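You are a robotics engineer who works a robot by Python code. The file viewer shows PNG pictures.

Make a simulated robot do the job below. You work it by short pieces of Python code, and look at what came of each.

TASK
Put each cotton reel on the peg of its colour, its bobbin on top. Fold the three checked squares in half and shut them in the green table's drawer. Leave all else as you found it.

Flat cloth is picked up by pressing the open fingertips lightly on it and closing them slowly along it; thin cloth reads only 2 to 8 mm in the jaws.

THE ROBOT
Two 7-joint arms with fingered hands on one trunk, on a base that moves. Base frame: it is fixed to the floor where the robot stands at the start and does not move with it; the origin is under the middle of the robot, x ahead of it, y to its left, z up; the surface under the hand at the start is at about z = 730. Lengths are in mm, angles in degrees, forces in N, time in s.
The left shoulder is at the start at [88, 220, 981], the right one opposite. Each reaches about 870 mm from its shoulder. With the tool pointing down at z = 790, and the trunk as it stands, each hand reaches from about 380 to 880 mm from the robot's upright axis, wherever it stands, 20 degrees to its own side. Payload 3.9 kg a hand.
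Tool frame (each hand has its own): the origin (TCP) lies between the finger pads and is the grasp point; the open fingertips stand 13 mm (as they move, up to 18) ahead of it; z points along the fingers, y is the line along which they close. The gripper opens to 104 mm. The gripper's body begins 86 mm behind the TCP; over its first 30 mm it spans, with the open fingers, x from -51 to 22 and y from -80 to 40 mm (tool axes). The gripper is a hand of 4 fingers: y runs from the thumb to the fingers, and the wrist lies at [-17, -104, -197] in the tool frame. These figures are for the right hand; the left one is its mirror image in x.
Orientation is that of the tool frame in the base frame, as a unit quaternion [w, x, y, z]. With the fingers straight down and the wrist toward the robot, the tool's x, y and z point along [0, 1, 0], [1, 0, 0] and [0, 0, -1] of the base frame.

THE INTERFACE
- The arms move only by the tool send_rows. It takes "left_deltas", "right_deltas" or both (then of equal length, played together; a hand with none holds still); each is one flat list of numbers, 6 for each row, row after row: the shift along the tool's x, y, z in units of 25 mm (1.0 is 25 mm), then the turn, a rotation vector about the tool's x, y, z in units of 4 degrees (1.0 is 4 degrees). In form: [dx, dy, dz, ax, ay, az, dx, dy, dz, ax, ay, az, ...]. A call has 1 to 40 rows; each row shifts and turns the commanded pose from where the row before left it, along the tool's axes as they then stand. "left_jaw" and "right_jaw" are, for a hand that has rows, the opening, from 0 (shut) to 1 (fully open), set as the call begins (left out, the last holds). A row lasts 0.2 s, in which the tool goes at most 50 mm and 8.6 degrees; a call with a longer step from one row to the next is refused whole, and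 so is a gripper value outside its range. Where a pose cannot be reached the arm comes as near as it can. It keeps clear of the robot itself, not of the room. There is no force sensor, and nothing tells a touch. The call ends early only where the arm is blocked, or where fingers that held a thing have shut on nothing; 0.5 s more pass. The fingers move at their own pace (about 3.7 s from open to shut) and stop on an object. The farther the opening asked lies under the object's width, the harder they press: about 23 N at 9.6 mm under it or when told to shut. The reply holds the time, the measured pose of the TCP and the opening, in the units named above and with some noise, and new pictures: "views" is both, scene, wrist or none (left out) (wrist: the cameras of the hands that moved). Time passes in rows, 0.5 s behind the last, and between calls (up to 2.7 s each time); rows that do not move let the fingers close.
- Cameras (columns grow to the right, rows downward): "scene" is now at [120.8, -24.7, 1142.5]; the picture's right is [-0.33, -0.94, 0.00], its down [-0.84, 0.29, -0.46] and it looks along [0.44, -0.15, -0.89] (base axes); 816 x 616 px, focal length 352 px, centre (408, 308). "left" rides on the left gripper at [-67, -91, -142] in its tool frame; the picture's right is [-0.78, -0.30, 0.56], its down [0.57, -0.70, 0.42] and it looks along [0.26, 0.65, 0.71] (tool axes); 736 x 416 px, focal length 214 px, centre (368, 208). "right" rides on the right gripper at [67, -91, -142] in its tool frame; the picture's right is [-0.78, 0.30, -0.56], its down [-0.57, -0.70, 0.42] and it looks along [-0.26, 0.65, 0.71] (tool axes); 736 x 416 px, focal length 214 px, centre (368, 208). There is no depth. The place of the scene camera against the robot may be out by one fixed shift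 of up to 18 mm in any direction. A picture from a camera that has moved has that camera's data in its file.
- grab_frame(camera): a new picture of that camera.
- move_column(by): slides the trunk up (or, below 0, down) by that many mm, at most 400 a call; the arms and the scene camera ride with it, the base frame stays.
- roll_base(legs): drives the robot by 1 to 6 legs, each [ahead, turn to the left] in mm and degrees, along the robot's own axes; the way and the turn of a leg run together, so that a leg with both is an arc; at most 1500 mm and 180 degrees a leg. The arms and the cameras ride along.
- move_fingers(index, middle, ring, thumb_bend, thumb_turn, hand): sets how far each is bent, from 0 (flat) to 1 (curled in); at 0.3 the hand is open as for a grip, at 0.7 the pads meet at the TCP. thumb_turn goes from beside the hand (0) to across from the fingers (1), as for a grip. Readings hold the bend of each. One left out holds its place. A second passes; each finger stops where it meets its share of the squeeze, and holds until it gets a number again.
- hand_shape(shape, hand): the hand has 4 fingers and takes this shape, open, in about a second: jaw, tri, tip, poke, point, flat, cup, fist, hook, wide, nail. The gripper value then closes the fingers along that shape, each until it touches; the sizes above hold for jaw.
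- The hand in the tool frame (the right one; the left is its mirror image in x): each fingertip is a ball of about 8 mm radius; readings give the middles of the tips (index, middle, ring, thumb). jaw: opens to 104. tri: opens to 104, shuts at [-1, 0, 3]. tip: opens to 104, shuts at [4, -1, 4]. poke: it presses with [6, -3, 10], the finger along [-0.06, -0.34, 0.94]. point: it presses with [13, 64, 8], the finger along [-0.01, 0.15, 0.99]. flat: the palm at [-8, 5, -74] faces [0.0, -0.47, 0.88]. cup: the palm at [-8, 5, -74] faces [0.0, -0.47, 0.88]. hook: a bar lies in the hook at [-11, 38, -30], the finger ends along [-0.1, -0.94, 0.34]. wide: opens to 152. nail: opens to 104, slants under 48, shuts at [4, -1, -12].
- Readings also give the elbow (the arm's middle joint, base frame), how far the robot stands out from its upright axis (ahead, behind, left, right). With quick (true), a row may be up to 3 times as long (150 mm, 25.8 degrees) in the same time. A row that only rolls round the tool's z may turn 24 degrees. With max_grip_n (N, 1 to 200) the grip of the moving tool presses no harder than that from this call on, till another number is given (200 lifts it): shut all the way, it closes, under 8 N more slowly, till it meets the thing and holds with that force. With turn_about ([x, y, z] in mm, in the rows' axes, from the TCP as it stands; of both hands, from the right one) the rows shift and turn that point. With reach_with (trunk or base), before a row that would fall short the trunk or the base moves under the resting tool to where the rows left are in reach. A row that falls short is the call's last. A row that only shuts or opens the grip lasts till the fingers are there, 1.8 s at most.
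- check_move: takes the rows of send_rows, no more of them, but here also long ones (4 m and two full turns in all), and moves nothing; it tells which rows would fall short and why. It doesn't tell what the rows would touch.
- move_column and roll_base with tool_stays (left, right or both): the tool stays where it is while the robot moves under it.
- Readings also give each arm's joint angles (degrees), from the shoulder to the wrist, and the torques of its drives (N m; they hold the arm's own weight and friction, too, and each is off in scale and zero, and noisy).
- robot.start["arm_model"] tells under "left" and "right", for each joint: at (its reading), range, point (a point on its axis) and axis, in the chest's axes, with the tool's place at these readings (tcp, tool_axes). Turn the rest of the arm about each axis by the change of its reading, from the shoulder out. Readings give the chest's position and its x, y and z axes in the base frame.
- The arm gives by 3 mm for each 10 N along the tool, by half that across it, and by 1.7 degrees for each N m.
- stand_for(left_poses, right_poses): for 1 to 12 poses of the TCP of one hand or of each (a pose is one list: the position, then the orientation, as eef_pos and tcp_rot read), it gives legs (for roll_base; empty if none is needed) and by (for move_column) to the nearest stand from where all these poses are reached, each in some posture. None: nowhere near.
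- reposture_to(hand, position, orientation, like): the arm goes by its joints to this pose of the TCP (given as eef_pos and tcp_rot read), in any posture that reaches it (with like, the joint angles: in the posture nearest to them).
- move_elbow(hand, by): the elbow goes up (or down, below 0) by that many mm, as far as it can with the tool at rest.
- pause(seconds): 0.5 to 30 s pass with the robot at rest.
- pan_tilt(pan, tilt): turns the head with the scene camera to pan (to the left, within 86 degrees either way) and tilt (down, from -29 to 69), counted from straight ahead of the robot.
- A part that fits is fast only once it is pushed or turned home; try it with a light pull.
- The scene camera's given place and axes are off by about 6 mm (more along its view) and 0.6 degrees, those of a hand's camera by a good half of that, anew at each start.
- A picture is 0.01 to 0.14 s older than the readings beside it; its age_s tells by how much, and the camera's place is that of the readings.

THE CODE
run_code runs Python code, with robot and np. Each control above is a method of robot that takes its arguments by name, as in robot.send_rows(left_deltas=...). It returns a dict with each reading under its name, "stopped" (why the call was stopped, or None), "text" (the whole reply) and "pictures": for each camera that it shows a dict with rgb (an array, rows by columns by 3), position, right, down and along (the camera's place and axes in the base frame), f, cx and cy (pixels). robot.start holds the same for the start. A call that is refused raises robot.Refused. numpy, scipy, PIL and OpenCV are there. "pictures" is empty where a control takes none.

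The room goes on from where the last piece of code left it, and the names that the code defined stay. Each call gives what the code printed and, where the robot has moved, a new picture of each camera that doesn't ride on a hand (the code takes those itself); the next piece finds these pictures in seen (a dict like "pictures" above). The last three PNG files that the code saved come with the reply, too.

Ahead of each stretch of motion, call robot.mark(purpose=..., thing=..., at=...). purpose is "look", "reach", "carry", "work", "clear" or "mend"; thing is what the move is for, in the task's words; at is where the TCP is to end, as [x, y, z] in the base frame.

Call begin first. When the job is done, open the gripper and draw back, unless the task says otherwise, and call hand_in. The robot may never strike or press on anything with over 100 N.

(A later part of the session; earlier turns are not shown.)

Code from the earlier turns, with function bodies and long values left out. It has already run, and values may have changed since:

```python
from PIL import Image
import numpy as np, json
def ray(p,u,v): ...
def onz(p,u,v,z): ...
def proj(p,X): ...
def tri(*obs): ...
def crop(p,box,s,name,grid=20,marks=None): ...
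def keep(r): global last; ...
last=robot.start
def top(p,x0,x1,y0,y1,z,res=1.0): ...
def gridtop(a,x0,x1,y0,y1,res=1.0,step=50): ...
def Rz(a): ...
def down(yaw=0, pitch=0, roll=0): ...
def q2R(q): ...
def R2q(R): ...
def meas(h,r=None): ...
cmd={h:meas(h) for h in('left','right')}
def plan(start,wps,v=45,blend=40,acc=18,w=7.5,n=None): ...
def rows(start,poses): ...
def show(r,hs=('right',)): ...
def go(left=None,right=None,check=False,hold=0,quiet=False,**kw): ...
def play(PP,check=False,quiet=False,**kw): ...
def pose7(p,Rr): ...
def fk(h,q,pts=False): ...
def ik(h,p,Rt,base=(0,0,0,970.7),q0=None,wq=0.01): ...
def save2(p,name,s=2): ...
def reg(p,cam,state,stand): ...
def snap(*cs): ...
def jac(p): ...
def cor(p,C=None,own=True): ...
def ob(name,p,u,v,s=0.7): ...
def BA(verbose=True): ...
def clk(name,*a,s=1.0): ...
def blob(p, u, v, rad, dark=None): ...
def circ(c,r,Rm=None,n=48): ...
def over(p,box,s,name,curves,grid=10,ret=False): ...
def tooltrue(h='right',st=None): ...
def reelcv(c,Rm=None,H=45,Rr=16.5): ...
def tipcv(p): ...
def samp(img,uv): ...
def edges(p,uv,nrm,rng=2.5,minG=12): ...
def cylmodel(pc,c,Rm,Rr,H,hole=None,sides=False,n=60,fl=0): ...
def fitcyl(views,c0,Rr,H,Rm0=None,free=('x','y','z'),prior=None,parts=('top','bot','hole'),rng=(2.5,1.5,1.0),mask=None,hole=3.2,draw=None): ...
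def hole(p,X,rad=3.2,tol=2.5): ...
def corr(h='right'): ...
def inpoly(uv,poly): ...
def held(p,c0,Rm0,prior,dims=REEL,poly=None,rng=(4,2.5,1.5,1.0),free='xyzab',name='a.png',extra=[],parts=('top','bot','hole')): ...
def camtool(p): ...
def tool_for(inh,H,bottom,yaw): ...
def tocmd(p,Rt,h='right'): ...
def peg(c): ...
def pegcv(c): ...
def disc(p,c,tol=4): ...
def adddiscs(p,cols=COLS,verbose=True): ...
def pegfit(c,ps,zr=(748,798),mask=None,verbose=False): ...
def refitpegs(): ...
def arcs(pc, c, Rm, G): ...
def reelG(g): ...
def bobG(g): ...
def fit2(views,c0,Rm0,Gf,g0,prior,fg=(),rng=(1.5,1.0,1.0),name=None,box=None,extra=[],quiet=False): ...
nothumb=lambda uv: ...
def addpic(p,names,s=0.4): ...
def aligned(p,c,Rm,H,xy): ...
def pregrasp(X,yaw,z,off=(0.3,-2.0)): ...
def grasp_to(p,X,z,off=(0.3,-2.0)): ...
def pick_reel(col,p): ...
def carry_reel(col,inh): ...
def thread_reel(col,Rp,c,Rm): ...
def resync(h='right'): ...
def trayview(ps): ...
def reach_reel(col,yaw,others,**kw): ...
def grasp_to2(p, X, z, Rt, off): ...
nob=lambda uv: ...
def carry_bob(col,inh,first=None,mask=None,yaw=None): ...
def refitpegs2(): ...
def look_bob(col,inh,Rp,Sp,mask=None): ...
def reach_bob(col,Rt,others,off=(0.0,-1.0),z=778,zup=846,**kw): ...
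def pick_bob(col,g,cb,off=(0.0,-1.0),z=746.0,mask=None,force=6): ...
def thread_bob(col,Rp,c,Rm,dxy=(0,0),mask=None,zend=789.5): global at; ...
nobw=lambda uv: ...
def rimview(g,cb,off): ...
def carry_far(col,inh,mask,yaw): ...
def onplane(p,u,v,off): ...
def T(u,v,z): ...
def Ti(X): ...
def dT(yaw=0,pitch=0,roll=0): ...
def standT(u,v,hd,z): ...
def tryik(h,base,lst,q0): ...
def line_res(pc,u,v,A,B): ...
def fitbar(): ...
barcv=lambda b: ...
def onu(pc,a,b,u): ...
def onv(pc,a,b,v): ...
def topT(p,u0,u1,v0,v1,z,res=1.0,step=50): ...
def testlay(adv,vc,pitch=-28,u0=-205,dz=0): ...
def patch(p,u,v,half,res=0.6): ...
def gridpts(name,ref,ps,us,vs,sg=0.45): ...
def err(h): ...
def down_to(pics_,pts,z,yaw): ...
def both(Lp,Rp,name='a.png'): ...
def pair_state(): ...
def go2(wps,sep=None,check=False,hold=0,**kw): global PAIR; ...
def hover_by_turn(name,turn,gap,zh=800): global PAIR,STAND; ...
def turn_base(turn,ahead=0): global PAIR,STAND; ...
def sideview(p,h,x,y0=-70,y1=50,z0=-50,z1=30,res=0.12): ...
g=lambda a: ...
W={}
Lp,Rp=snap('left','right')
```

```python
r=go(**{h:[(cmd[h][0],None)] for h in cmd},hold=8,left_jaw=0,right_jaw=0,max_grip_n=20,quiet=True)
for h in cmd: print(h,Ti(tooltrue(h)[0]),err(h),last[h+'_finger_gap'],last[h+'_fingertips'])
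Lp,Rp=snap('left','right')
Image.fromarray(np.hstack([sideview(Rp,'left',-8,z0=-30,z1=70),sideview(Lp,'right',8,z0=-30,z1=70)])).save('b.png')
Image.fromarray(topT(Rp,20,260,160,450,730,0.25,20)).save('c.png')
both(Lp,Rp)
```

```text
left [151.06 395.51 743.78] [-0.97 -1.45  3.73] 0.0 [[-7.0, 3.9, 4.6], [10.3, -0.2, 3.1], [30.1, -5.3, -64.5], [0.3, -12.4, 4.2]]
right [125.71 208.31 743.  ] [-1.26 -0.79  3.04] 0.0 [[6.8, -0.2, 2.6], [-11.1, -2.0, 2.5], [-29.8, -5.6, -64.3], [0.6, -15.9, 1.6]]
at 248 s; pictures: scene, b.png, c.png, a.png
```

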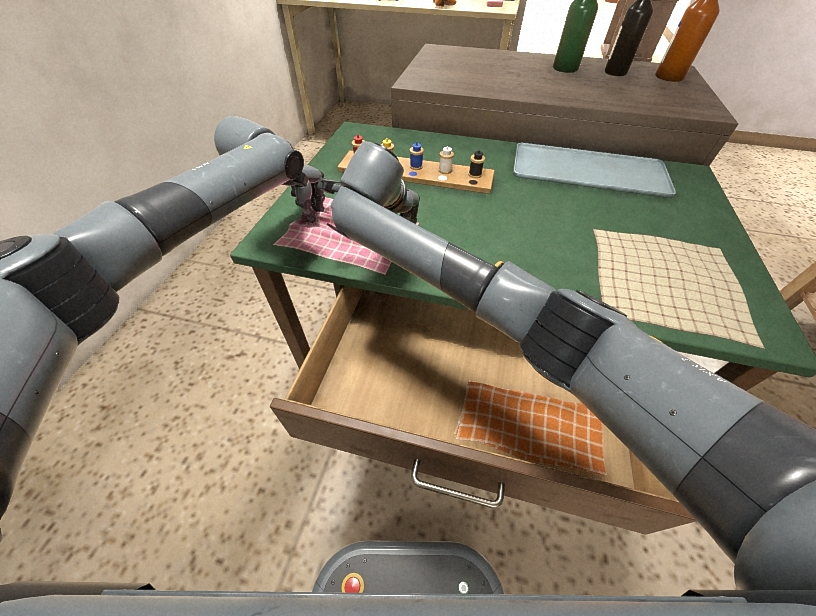

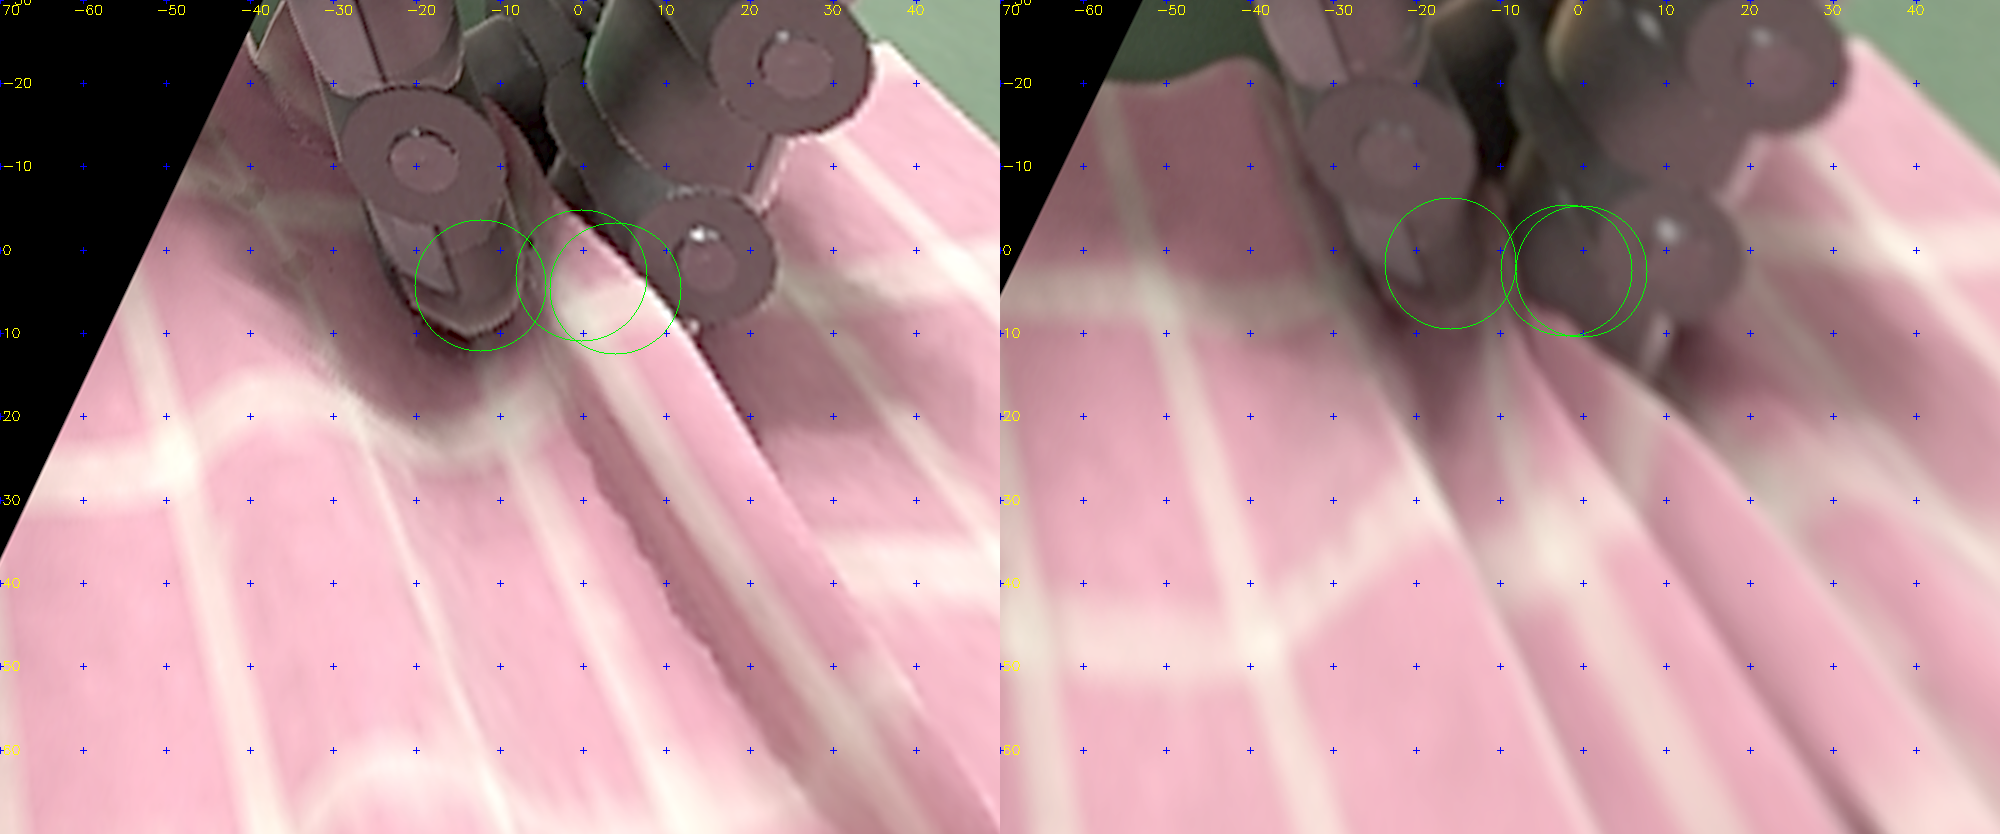

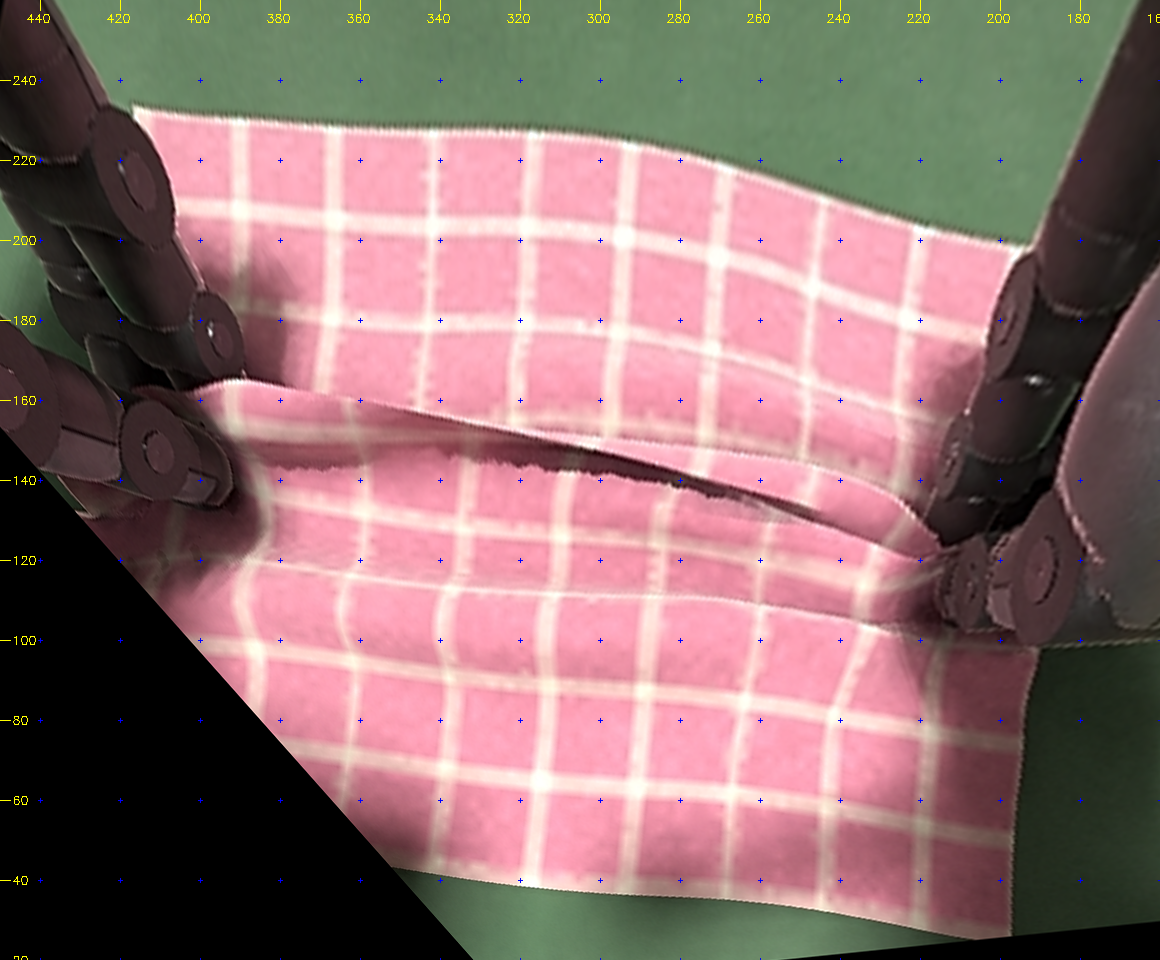

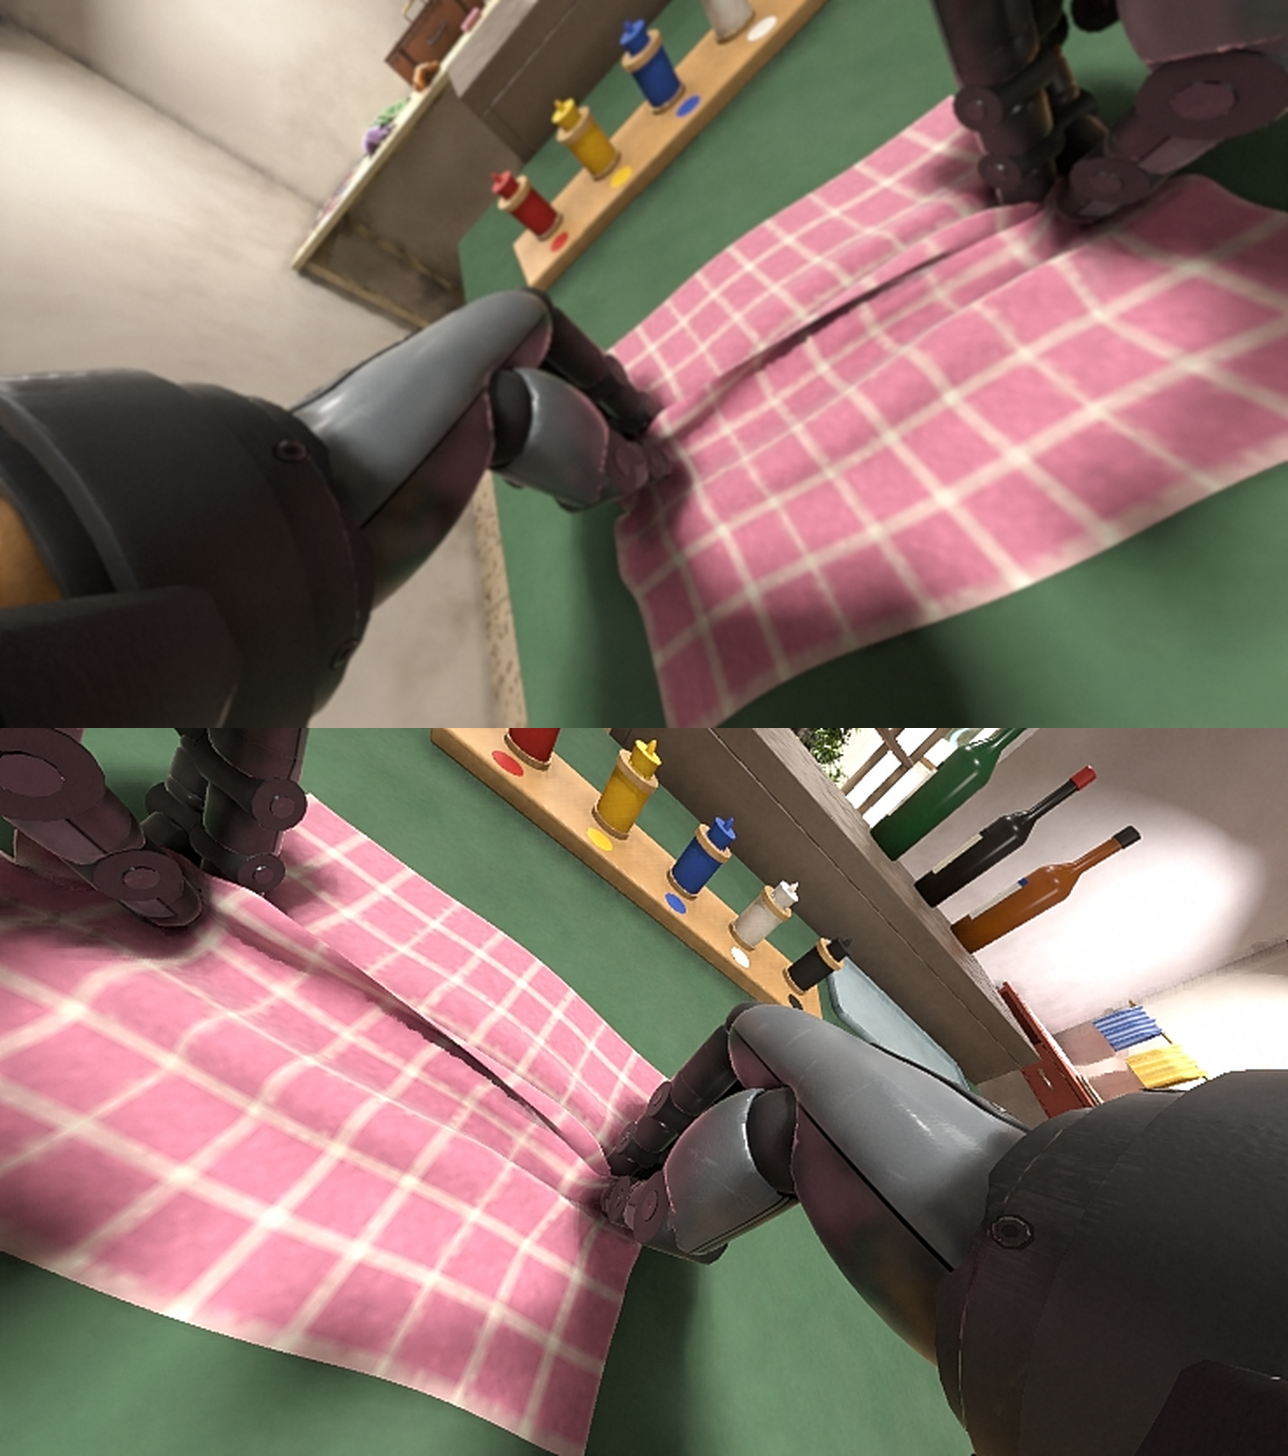

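```python
robot.mark(purpose="carry",thing="pink checked square",at=list(T(127,209,792)))
r=go(**{h:[(cmd[h][0]+[0,0,52],None,10)] for h in cmd},acc=6,quiet=True)
for h in cmd: print(h,Ti(tooltrue(h)[0]),err(h),last[h+'_finger_gap'],last[h+'_fingertips'])
Lp,Rp,Sp=snap('left','right','scene')
Image.fromarray(np.hstack([sideview(Rp,'left',-8,z0=-30,z1=70),sideview(Lp,'right',8,z0=-30,z1=70)])).save('b.png')
Image.fromarray(np.hstack([topT(Lp,20,260,160,450,730,0.3,20),topT(Rp,20,260,160,450,730,0.3,20)])).save('c.png')
both(Lp,Rp)
```

```text
left [152.07 396.08 792.68] [ 0.19 -0.96  0.73] 0.0 [[-7.0, 3.9, 4.6], [10.3, -0.2, 3.1], [30.1, -5.3, -64.5], [0.3, -12.4, 4.2]]
right [126.68 208.32 792.08] [-0.27 -0.62  0.04] 0.0 [[6.8, -0.2, 2.6], [-11.1, -2.0, 2.5], [-29.8, -5.6, -64.3], [-0.3, -16.0, 3.3]]
at 250 s; pictures: scene, b.png, c.png, a.png
```

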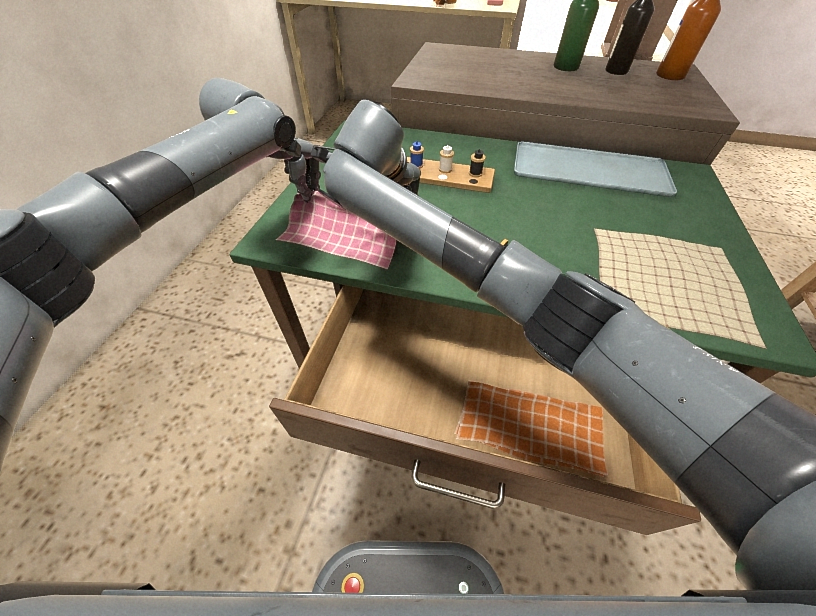

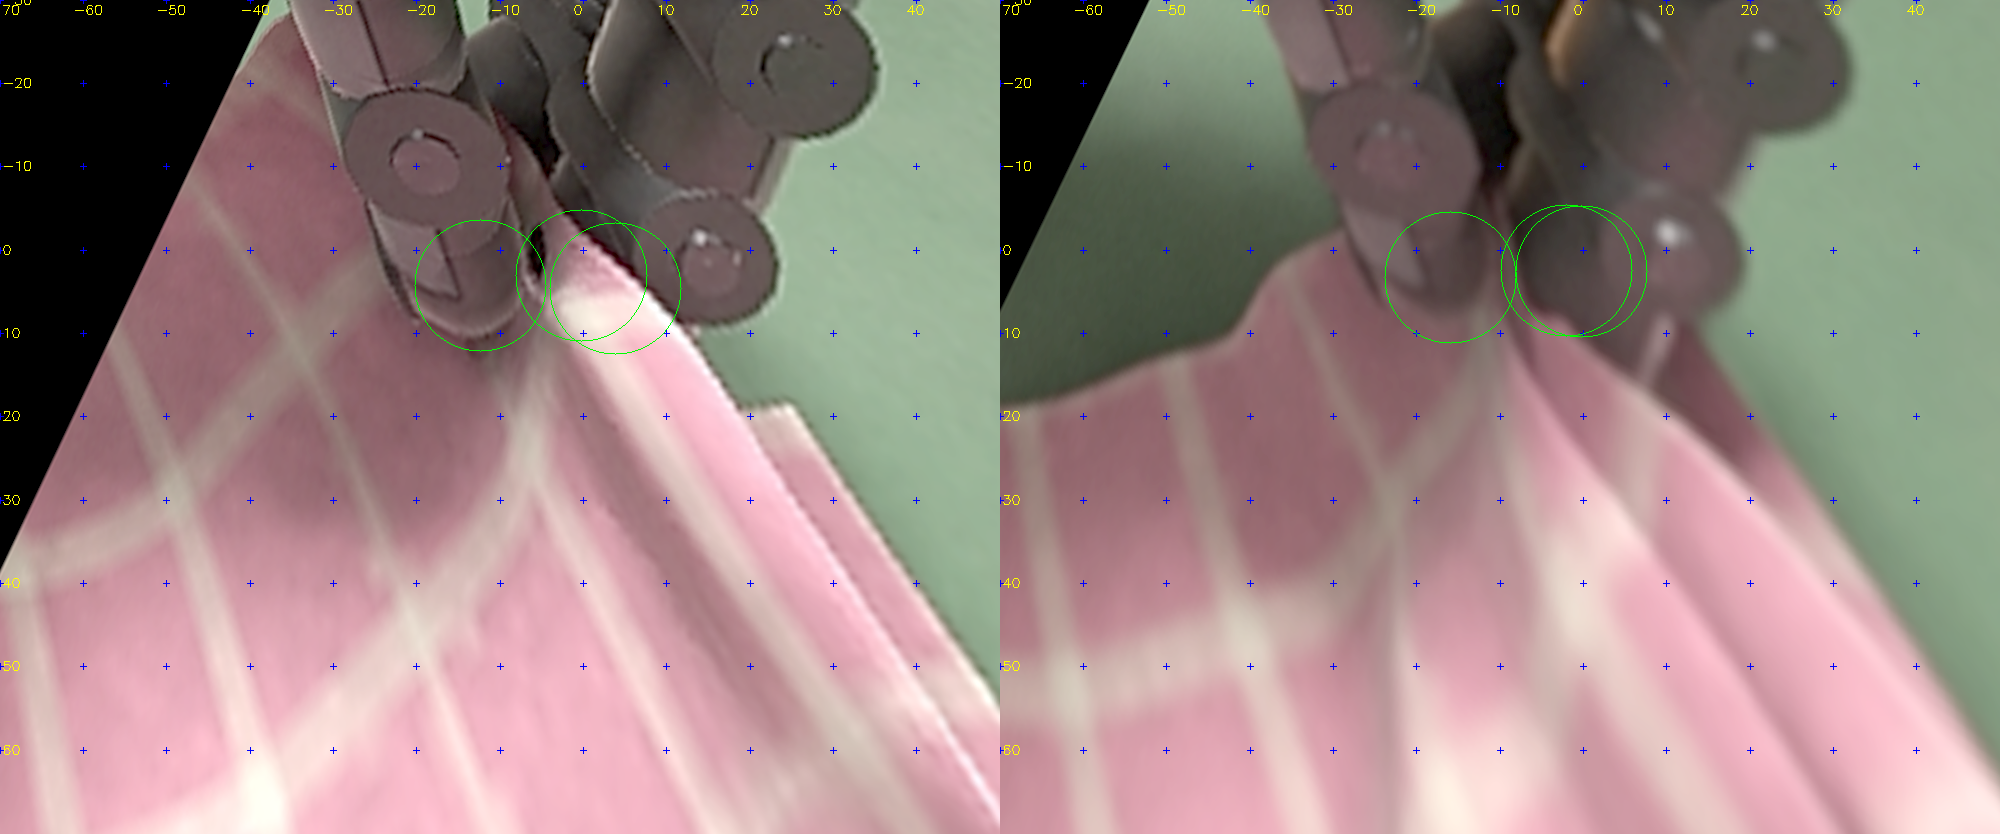

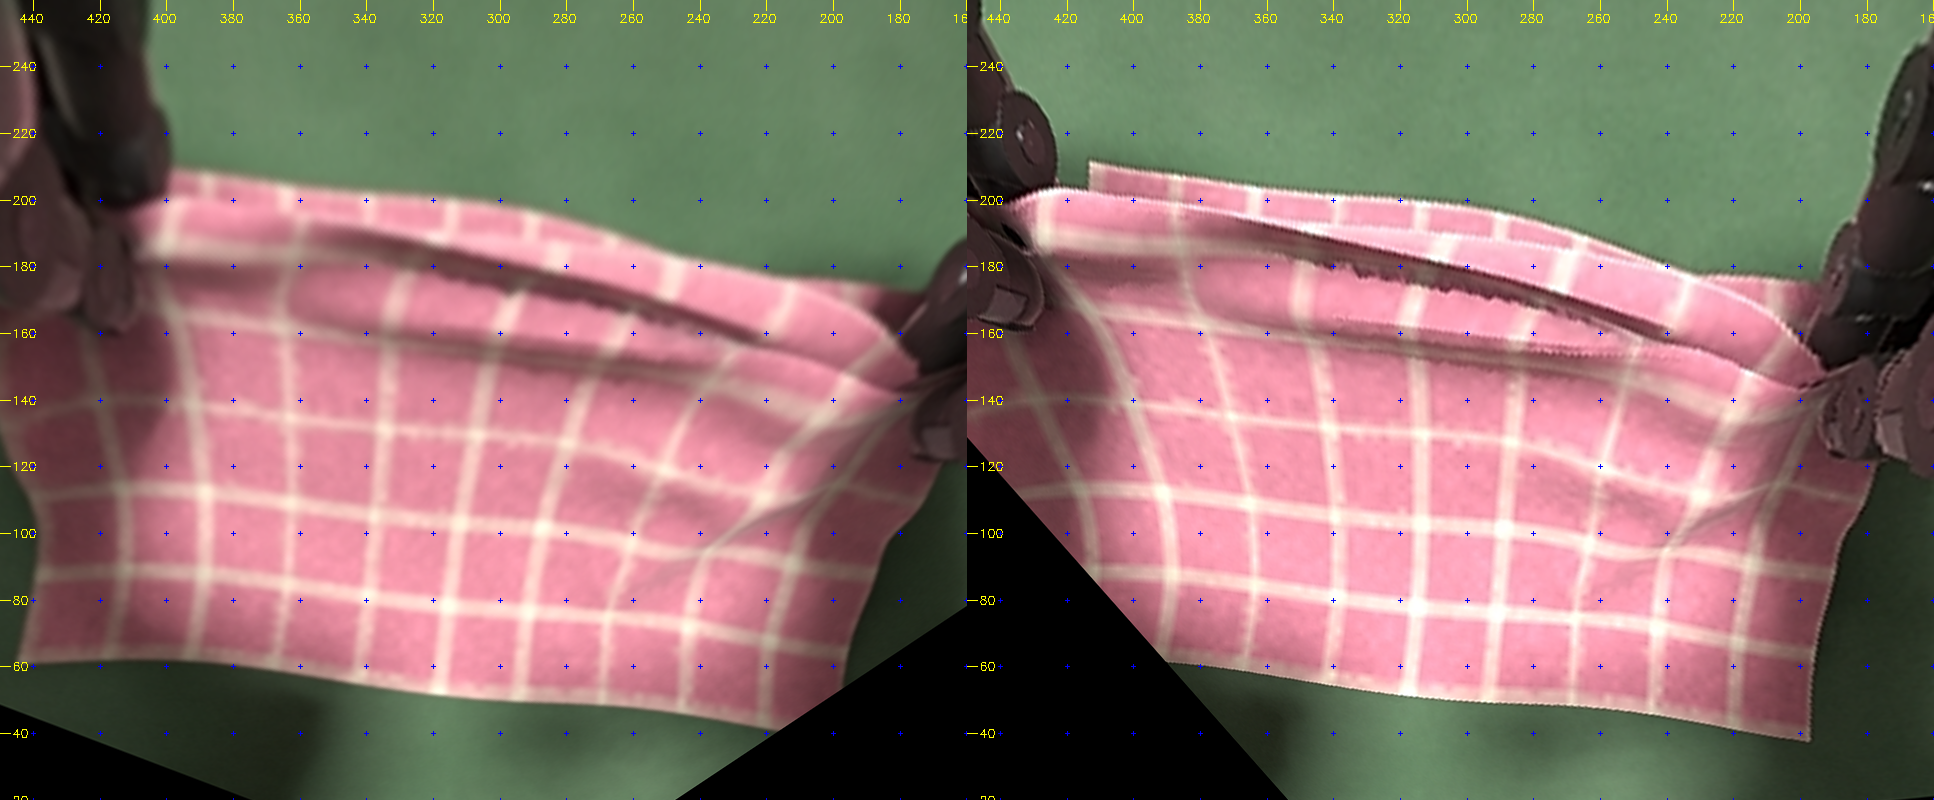

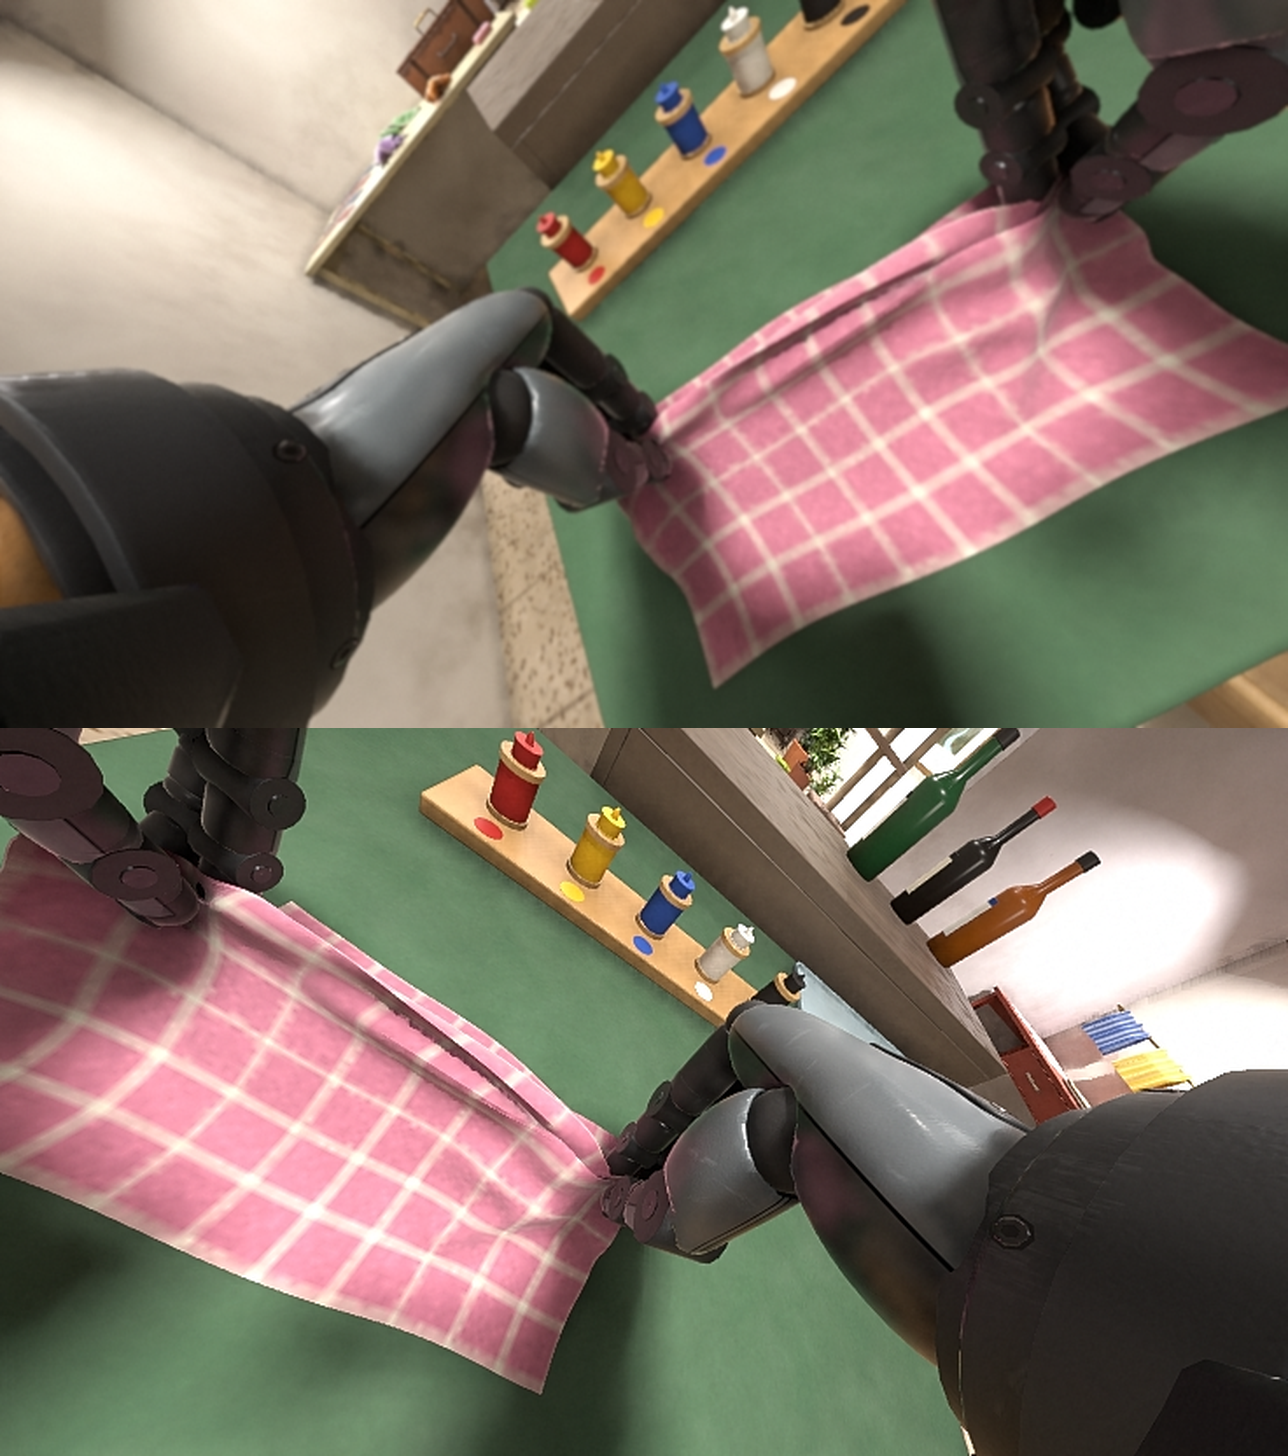

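```python
c,s=pair_state(); PAIR=(c,dT(-7.5,0.3),s); cu,cv,_=Ti(c); print(Ti(c),s)
wp=[(cu-4,cv,850,-6,0,18),(cu-45,cv-18,872,4,0,22)]
r=go2(wp,blend=20,acc=8,check=True)
if 'every row' in r['text']:
    robot.mark(purpose="carry",thing="pink checked square",at=list(T(-198,119-s/2,728)))
    go2(wp,blend=20,acc=8)
    turn_base(-14)
    Lp,Rp,Sp=snap('left','right','scene')
    both(Lp,Rp); print(last['robot x, y, heading'],[last[h+'_fingertips'][3] for h in cmd])
```

```text
[139.42 302.99 792.  ] 189.741882225241
8 rows: every row is in reach
left fingertips at the last pose, as now bent (base frame): [[484.0, 250.0, 867.0], [481.0, 268.0, 868.0], [476.0, 287.0, 935.0], [469.0, 257.0, 867.0]]
right fingertips at the last pose, as now bent (base frame): [[480.0, 71.0, 867.0], [478.0, 53.0, 867.0], [475.0, 35.0, 934.0], [464.0, 64.0, 867.0]]
left t 252.1 p [480.5 257.4 871.2] err [-0.64 -0.41  0.08] rot [ 0.03  0.11 -0.25] gap 0.0 elbow [46.0, 386.0, 1021.0] q [67.8, 61.5, -58.0, 91.5, 65.8, -64.0, 37.1]
right t 252.1 p [480.2  63.7 869.2] err [-0.11 -1.27 -0.74] rot [-0.05 -0.19  0.14] gap 0.0 elbow [216.1, -237.9, 942.0] q [67.9, 17.8, -48.6, 80.5, 28.3, -95.2, 67.2]
None 253.7 [-548.78    0.66 1021.4 ] -13.589675251956752
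pair [142.8  124.94 872.21] 190.535820880692
[-180.5, -78.2, -3.7] [[-0.3, -10.9, 2.8], [-0.3, -16.0, 3.3]]
at 254 s; pictures: scene, a.png
```

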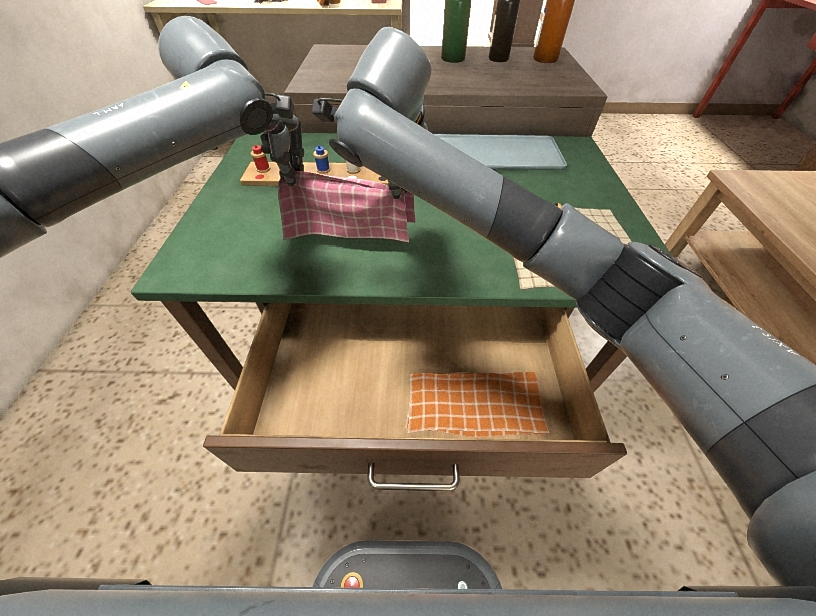

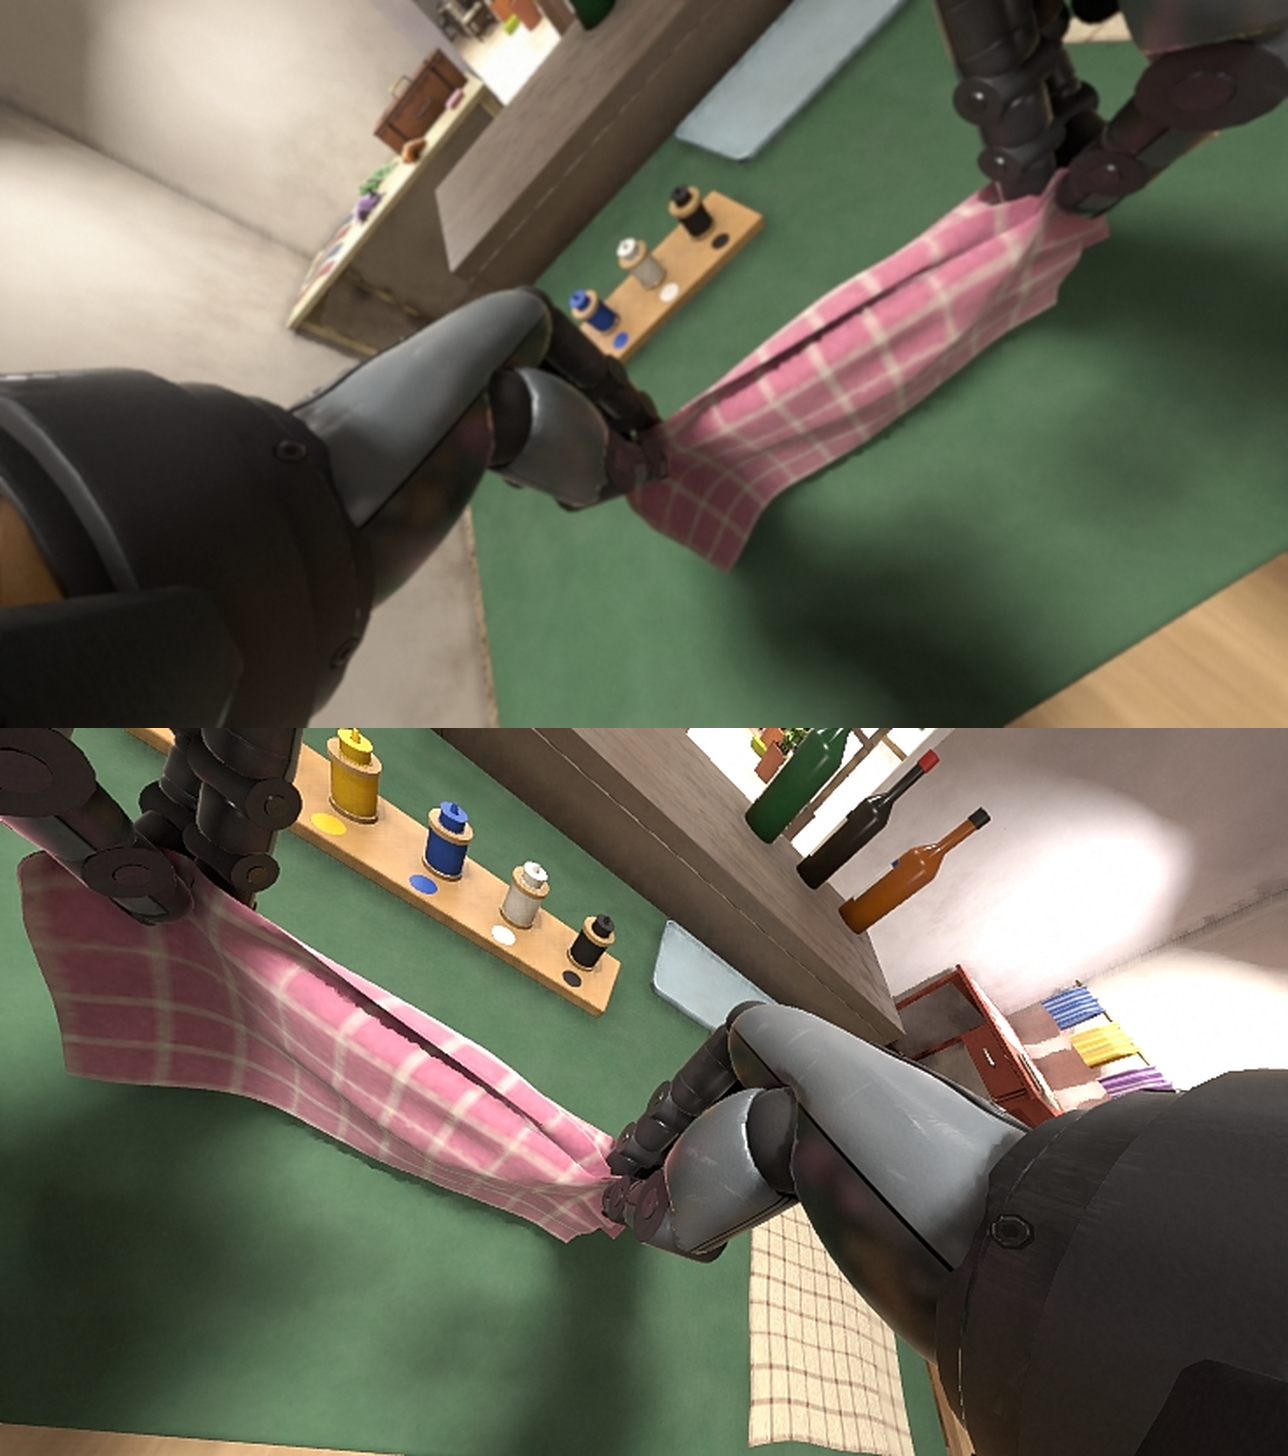

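```python
VC=122
wp=[(-45,VC,866,0,-10,30),(-130,VC,792,0,-22,28),(-198,VC,730,0,-28,20)]
r=go2(wp,blend=[40,40],acc=8,hold=1,check=True)
if 'every row' in r['text']:
    robot.mark(purpose="carry",thing="pink checked square",at=list(T(-198,VC-95,730)))
    go2(wp,blend=[40,40],acc=8,hold=1)
    Lp,Rp,Sp=snap('left','right','scene')
    both(Lp,Rp); print([last[h+'_fingertips'][3] for h in cmd],[Ti(tooltrue(h)[0]) for h in cmd])
    crop(Sp,(200,280,520,500),4,'b.png')
```

```text
19 rows: every row is in reach
left fingertips at the last pose, as now bent (base frame): [[184.0, 110.0, 723.0], [184.0, 128.0, 724.0], [212.0, 145.0, 787.0], [173.0, 118.0, 731.0]]
right fingertips at the last pose, as now bent (base frame): [[168.0, -68.0, 724.0], [164.0, -85.0, 726.0], [192.0, -106.0, 786.0], [153.0, -74.0, 732.0]]
left t 259.2 p [184.1 117.  728.2] err [ 0.06  1.35 -0.47] rot [-0.11 -0.18 -0.19] gap 0.0 elbow [-68.1, 311.0, 787.0] q [-2.1, 37.7, -16.5, 143.8, 35.1, -114.9, 42.5]
right t 259.2 p [169.1 -75.2 726.9] err [ 0.56  0.61 -0.14] rot [-0.01 -0.12  0.06] gap 0.0 elbow [119.0, -436.9, 914.9] q [56.5, 38.9, -71.8, 132.5, 56.5, -98.3, 99.4]
[[-0.3, -10.9, 2.8], [0.0, -14.9, 3.1]] [array([-197.92,  218.68,  729.63]), array([-198.23,   28.69,  730.26])]
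at 260 s; pictures: scene, a.png, b.png
```

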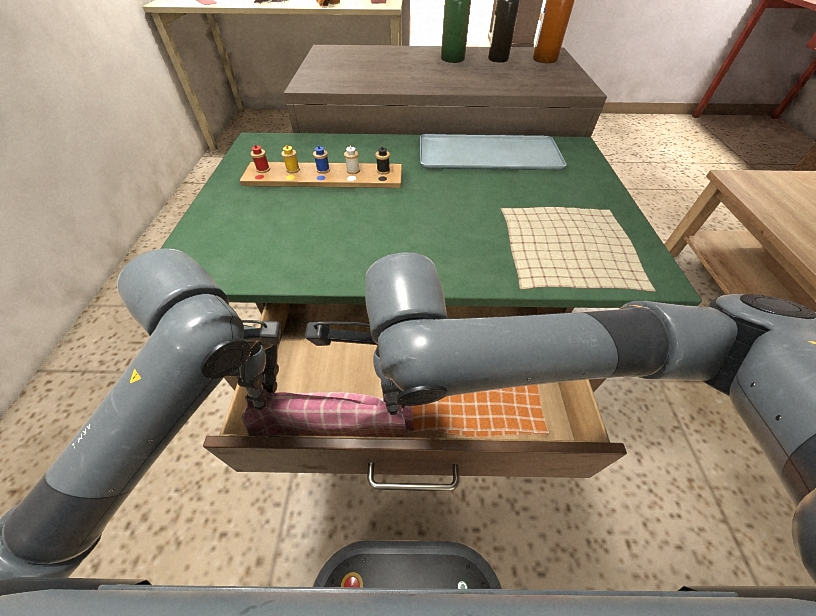

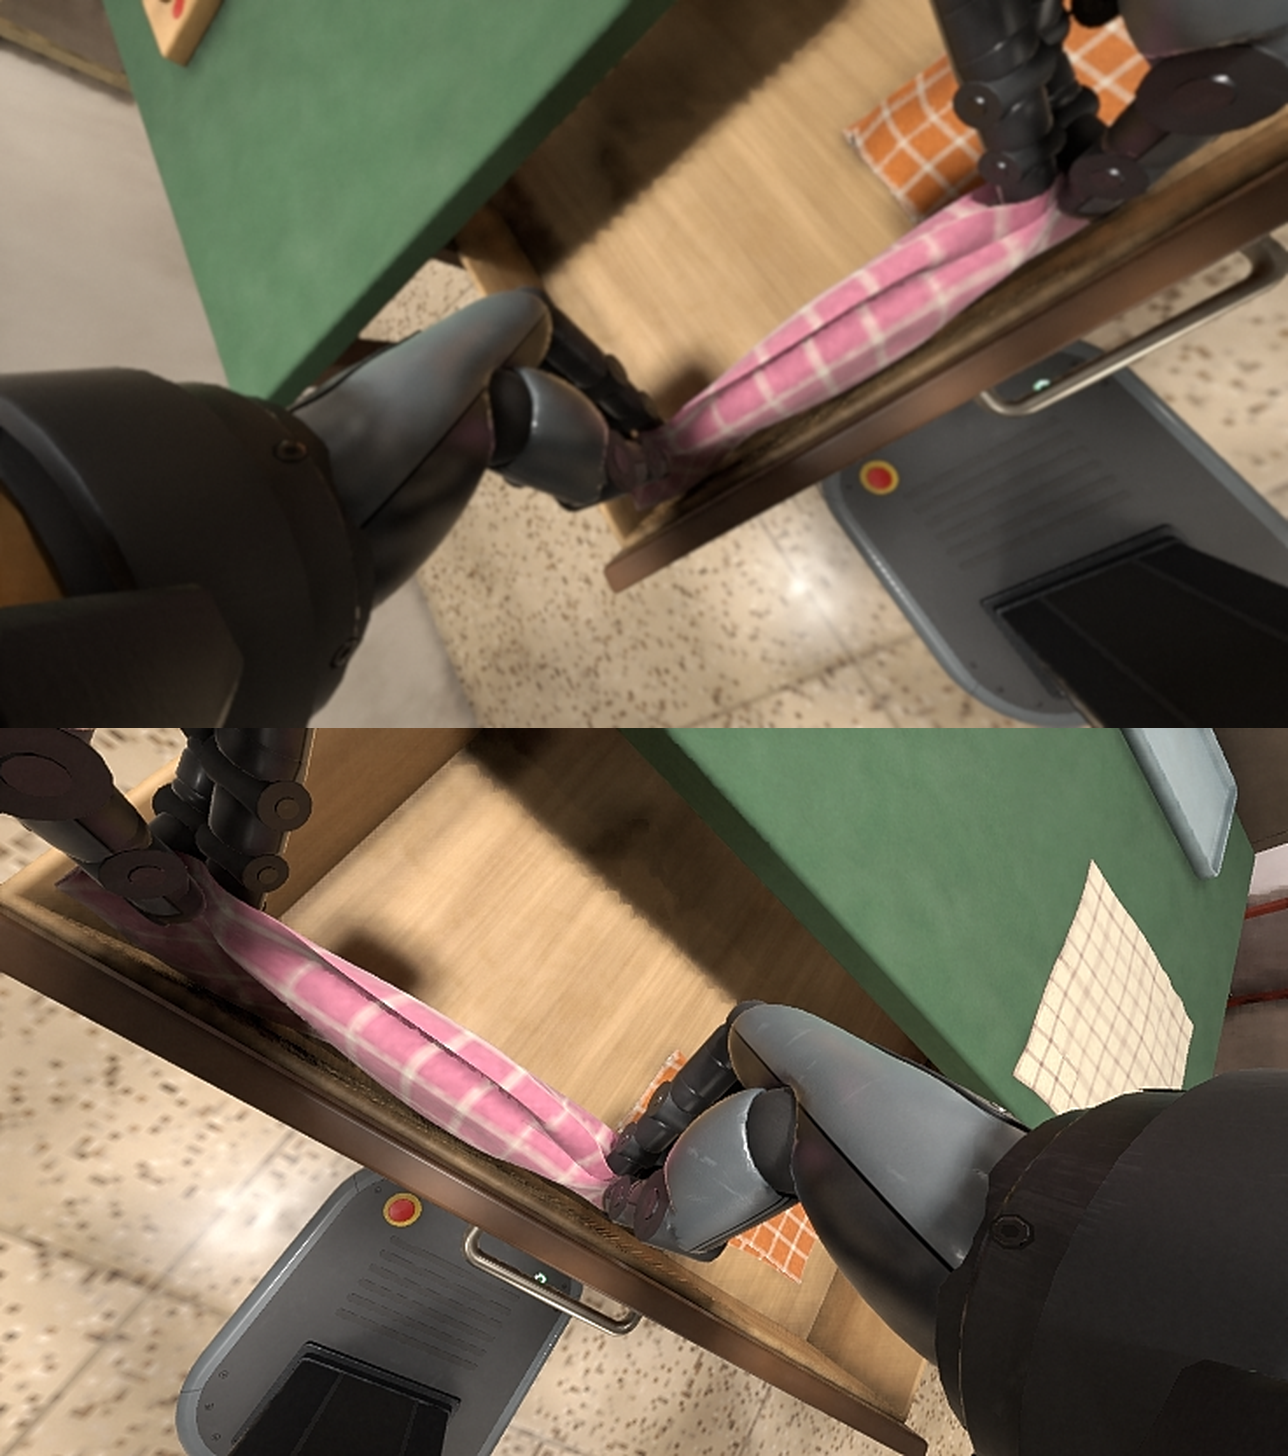

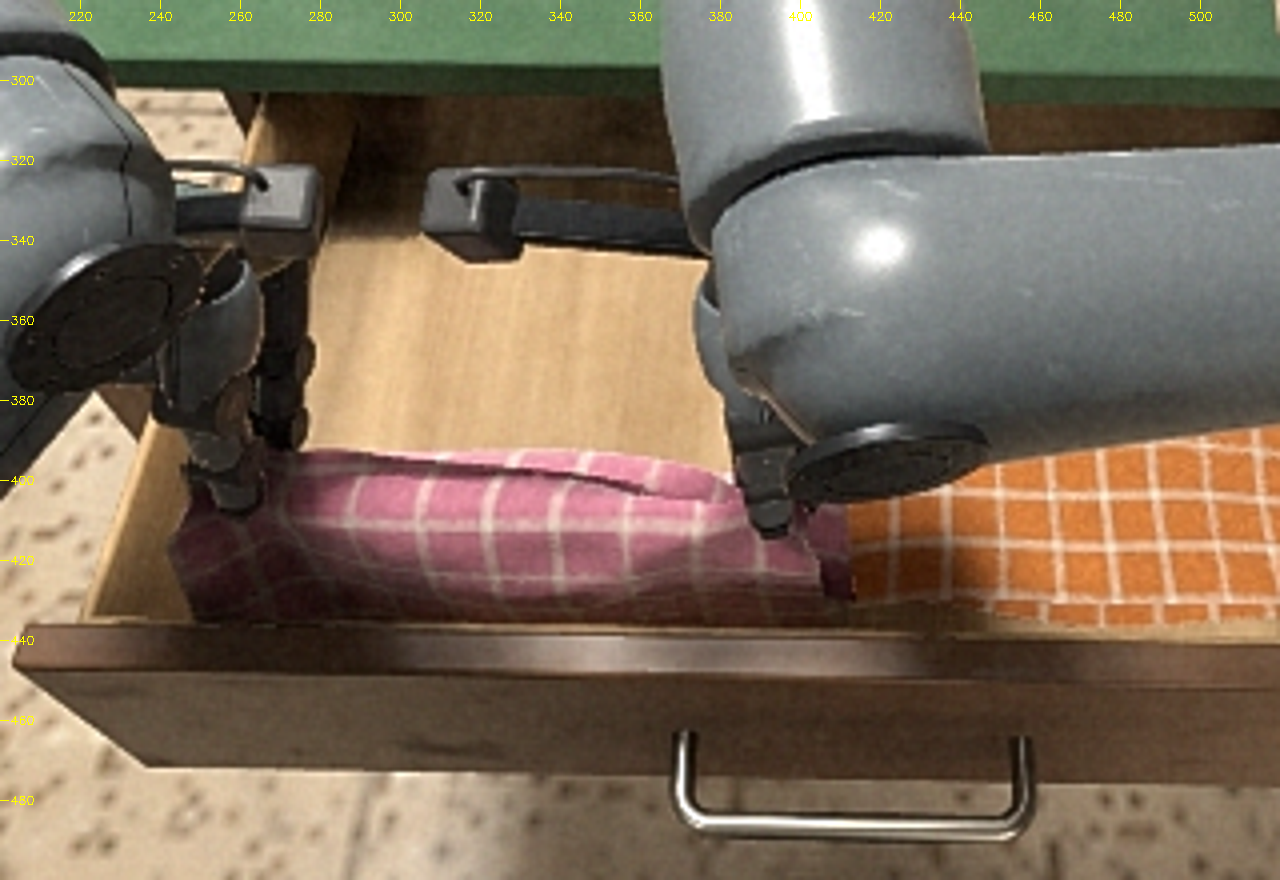

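```python
wp=[(-197,VC,710,0,-28,14),(-180,VC,684,0,-28,12),(-102,VC,617,0,-28,14)]
r=go2(wp,blend=[10,10],acc=6,check=True)
if 'every row' in r['text']:
    robot.mark(purpose="work",thing="pink checked square",at=list(T(-102,VC-95,617)))
    go2(wp,blend=[10,10],acc=6)
    Lp,Rp,Sp=snap('left','right','scene')
    both(Lp,Rp); print([last[h+'_fingertips'][3] for h in cmd],[Ti(tooltrue(h)[0]) for h in cmd])
    Image.fromarray(g(np.hstack([topT(Lp,-250,-40,-30,290,585,0.33,20),topT(Rp,-250,-40,-30,290,585,0.33,20)]))).save('c.png')
```

```text
14 rows: every row is in reach
left fingertips at the last pose, as now bent (base frame): [[280.0, 104.0, 609.0], [279.0, 122.0, 611.0], [307.0, 139.0, 674.0], [268.0, 112.0, 617.0]]
right fingertips at the last pose, as now bent (base frame): [[264.0, -77.0, 611.0], [260.0, -95.0, 612.0], [288.0, -116.0, 673.0], [249.0, -83.0, 618.0]]
left t 265.4 p [279.8 110.4 614.4] err [ 0.57  1.2  -0.89] rot [-0.11 -0.03 -0.19] gap 0.0 elbow [-19.1, 300.0, 790.0] q [8.1, 37.5, -27.5, 115.3, 31.9, -94.2, 38.3]
right t 265.4 p [265.1 -83.9 614. ] err [0.43 1.32 0.53] rot [ 0.02  0.11 -0.14] gap 0.0 elbow [116.9, -413.9, 888.0] q [53.9, 33.1, -77.9, 105.6, 49.7, -81.9, 84.9]
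[[-0.3, -10.9, 2.8], [0.1, -15.8, 2.7]] [array([-101.58,  218.44,  616.04]), array([-101.64,   28.04,  617.5 ])]
at 266 s; pictures: scene, a.png, c.png
```

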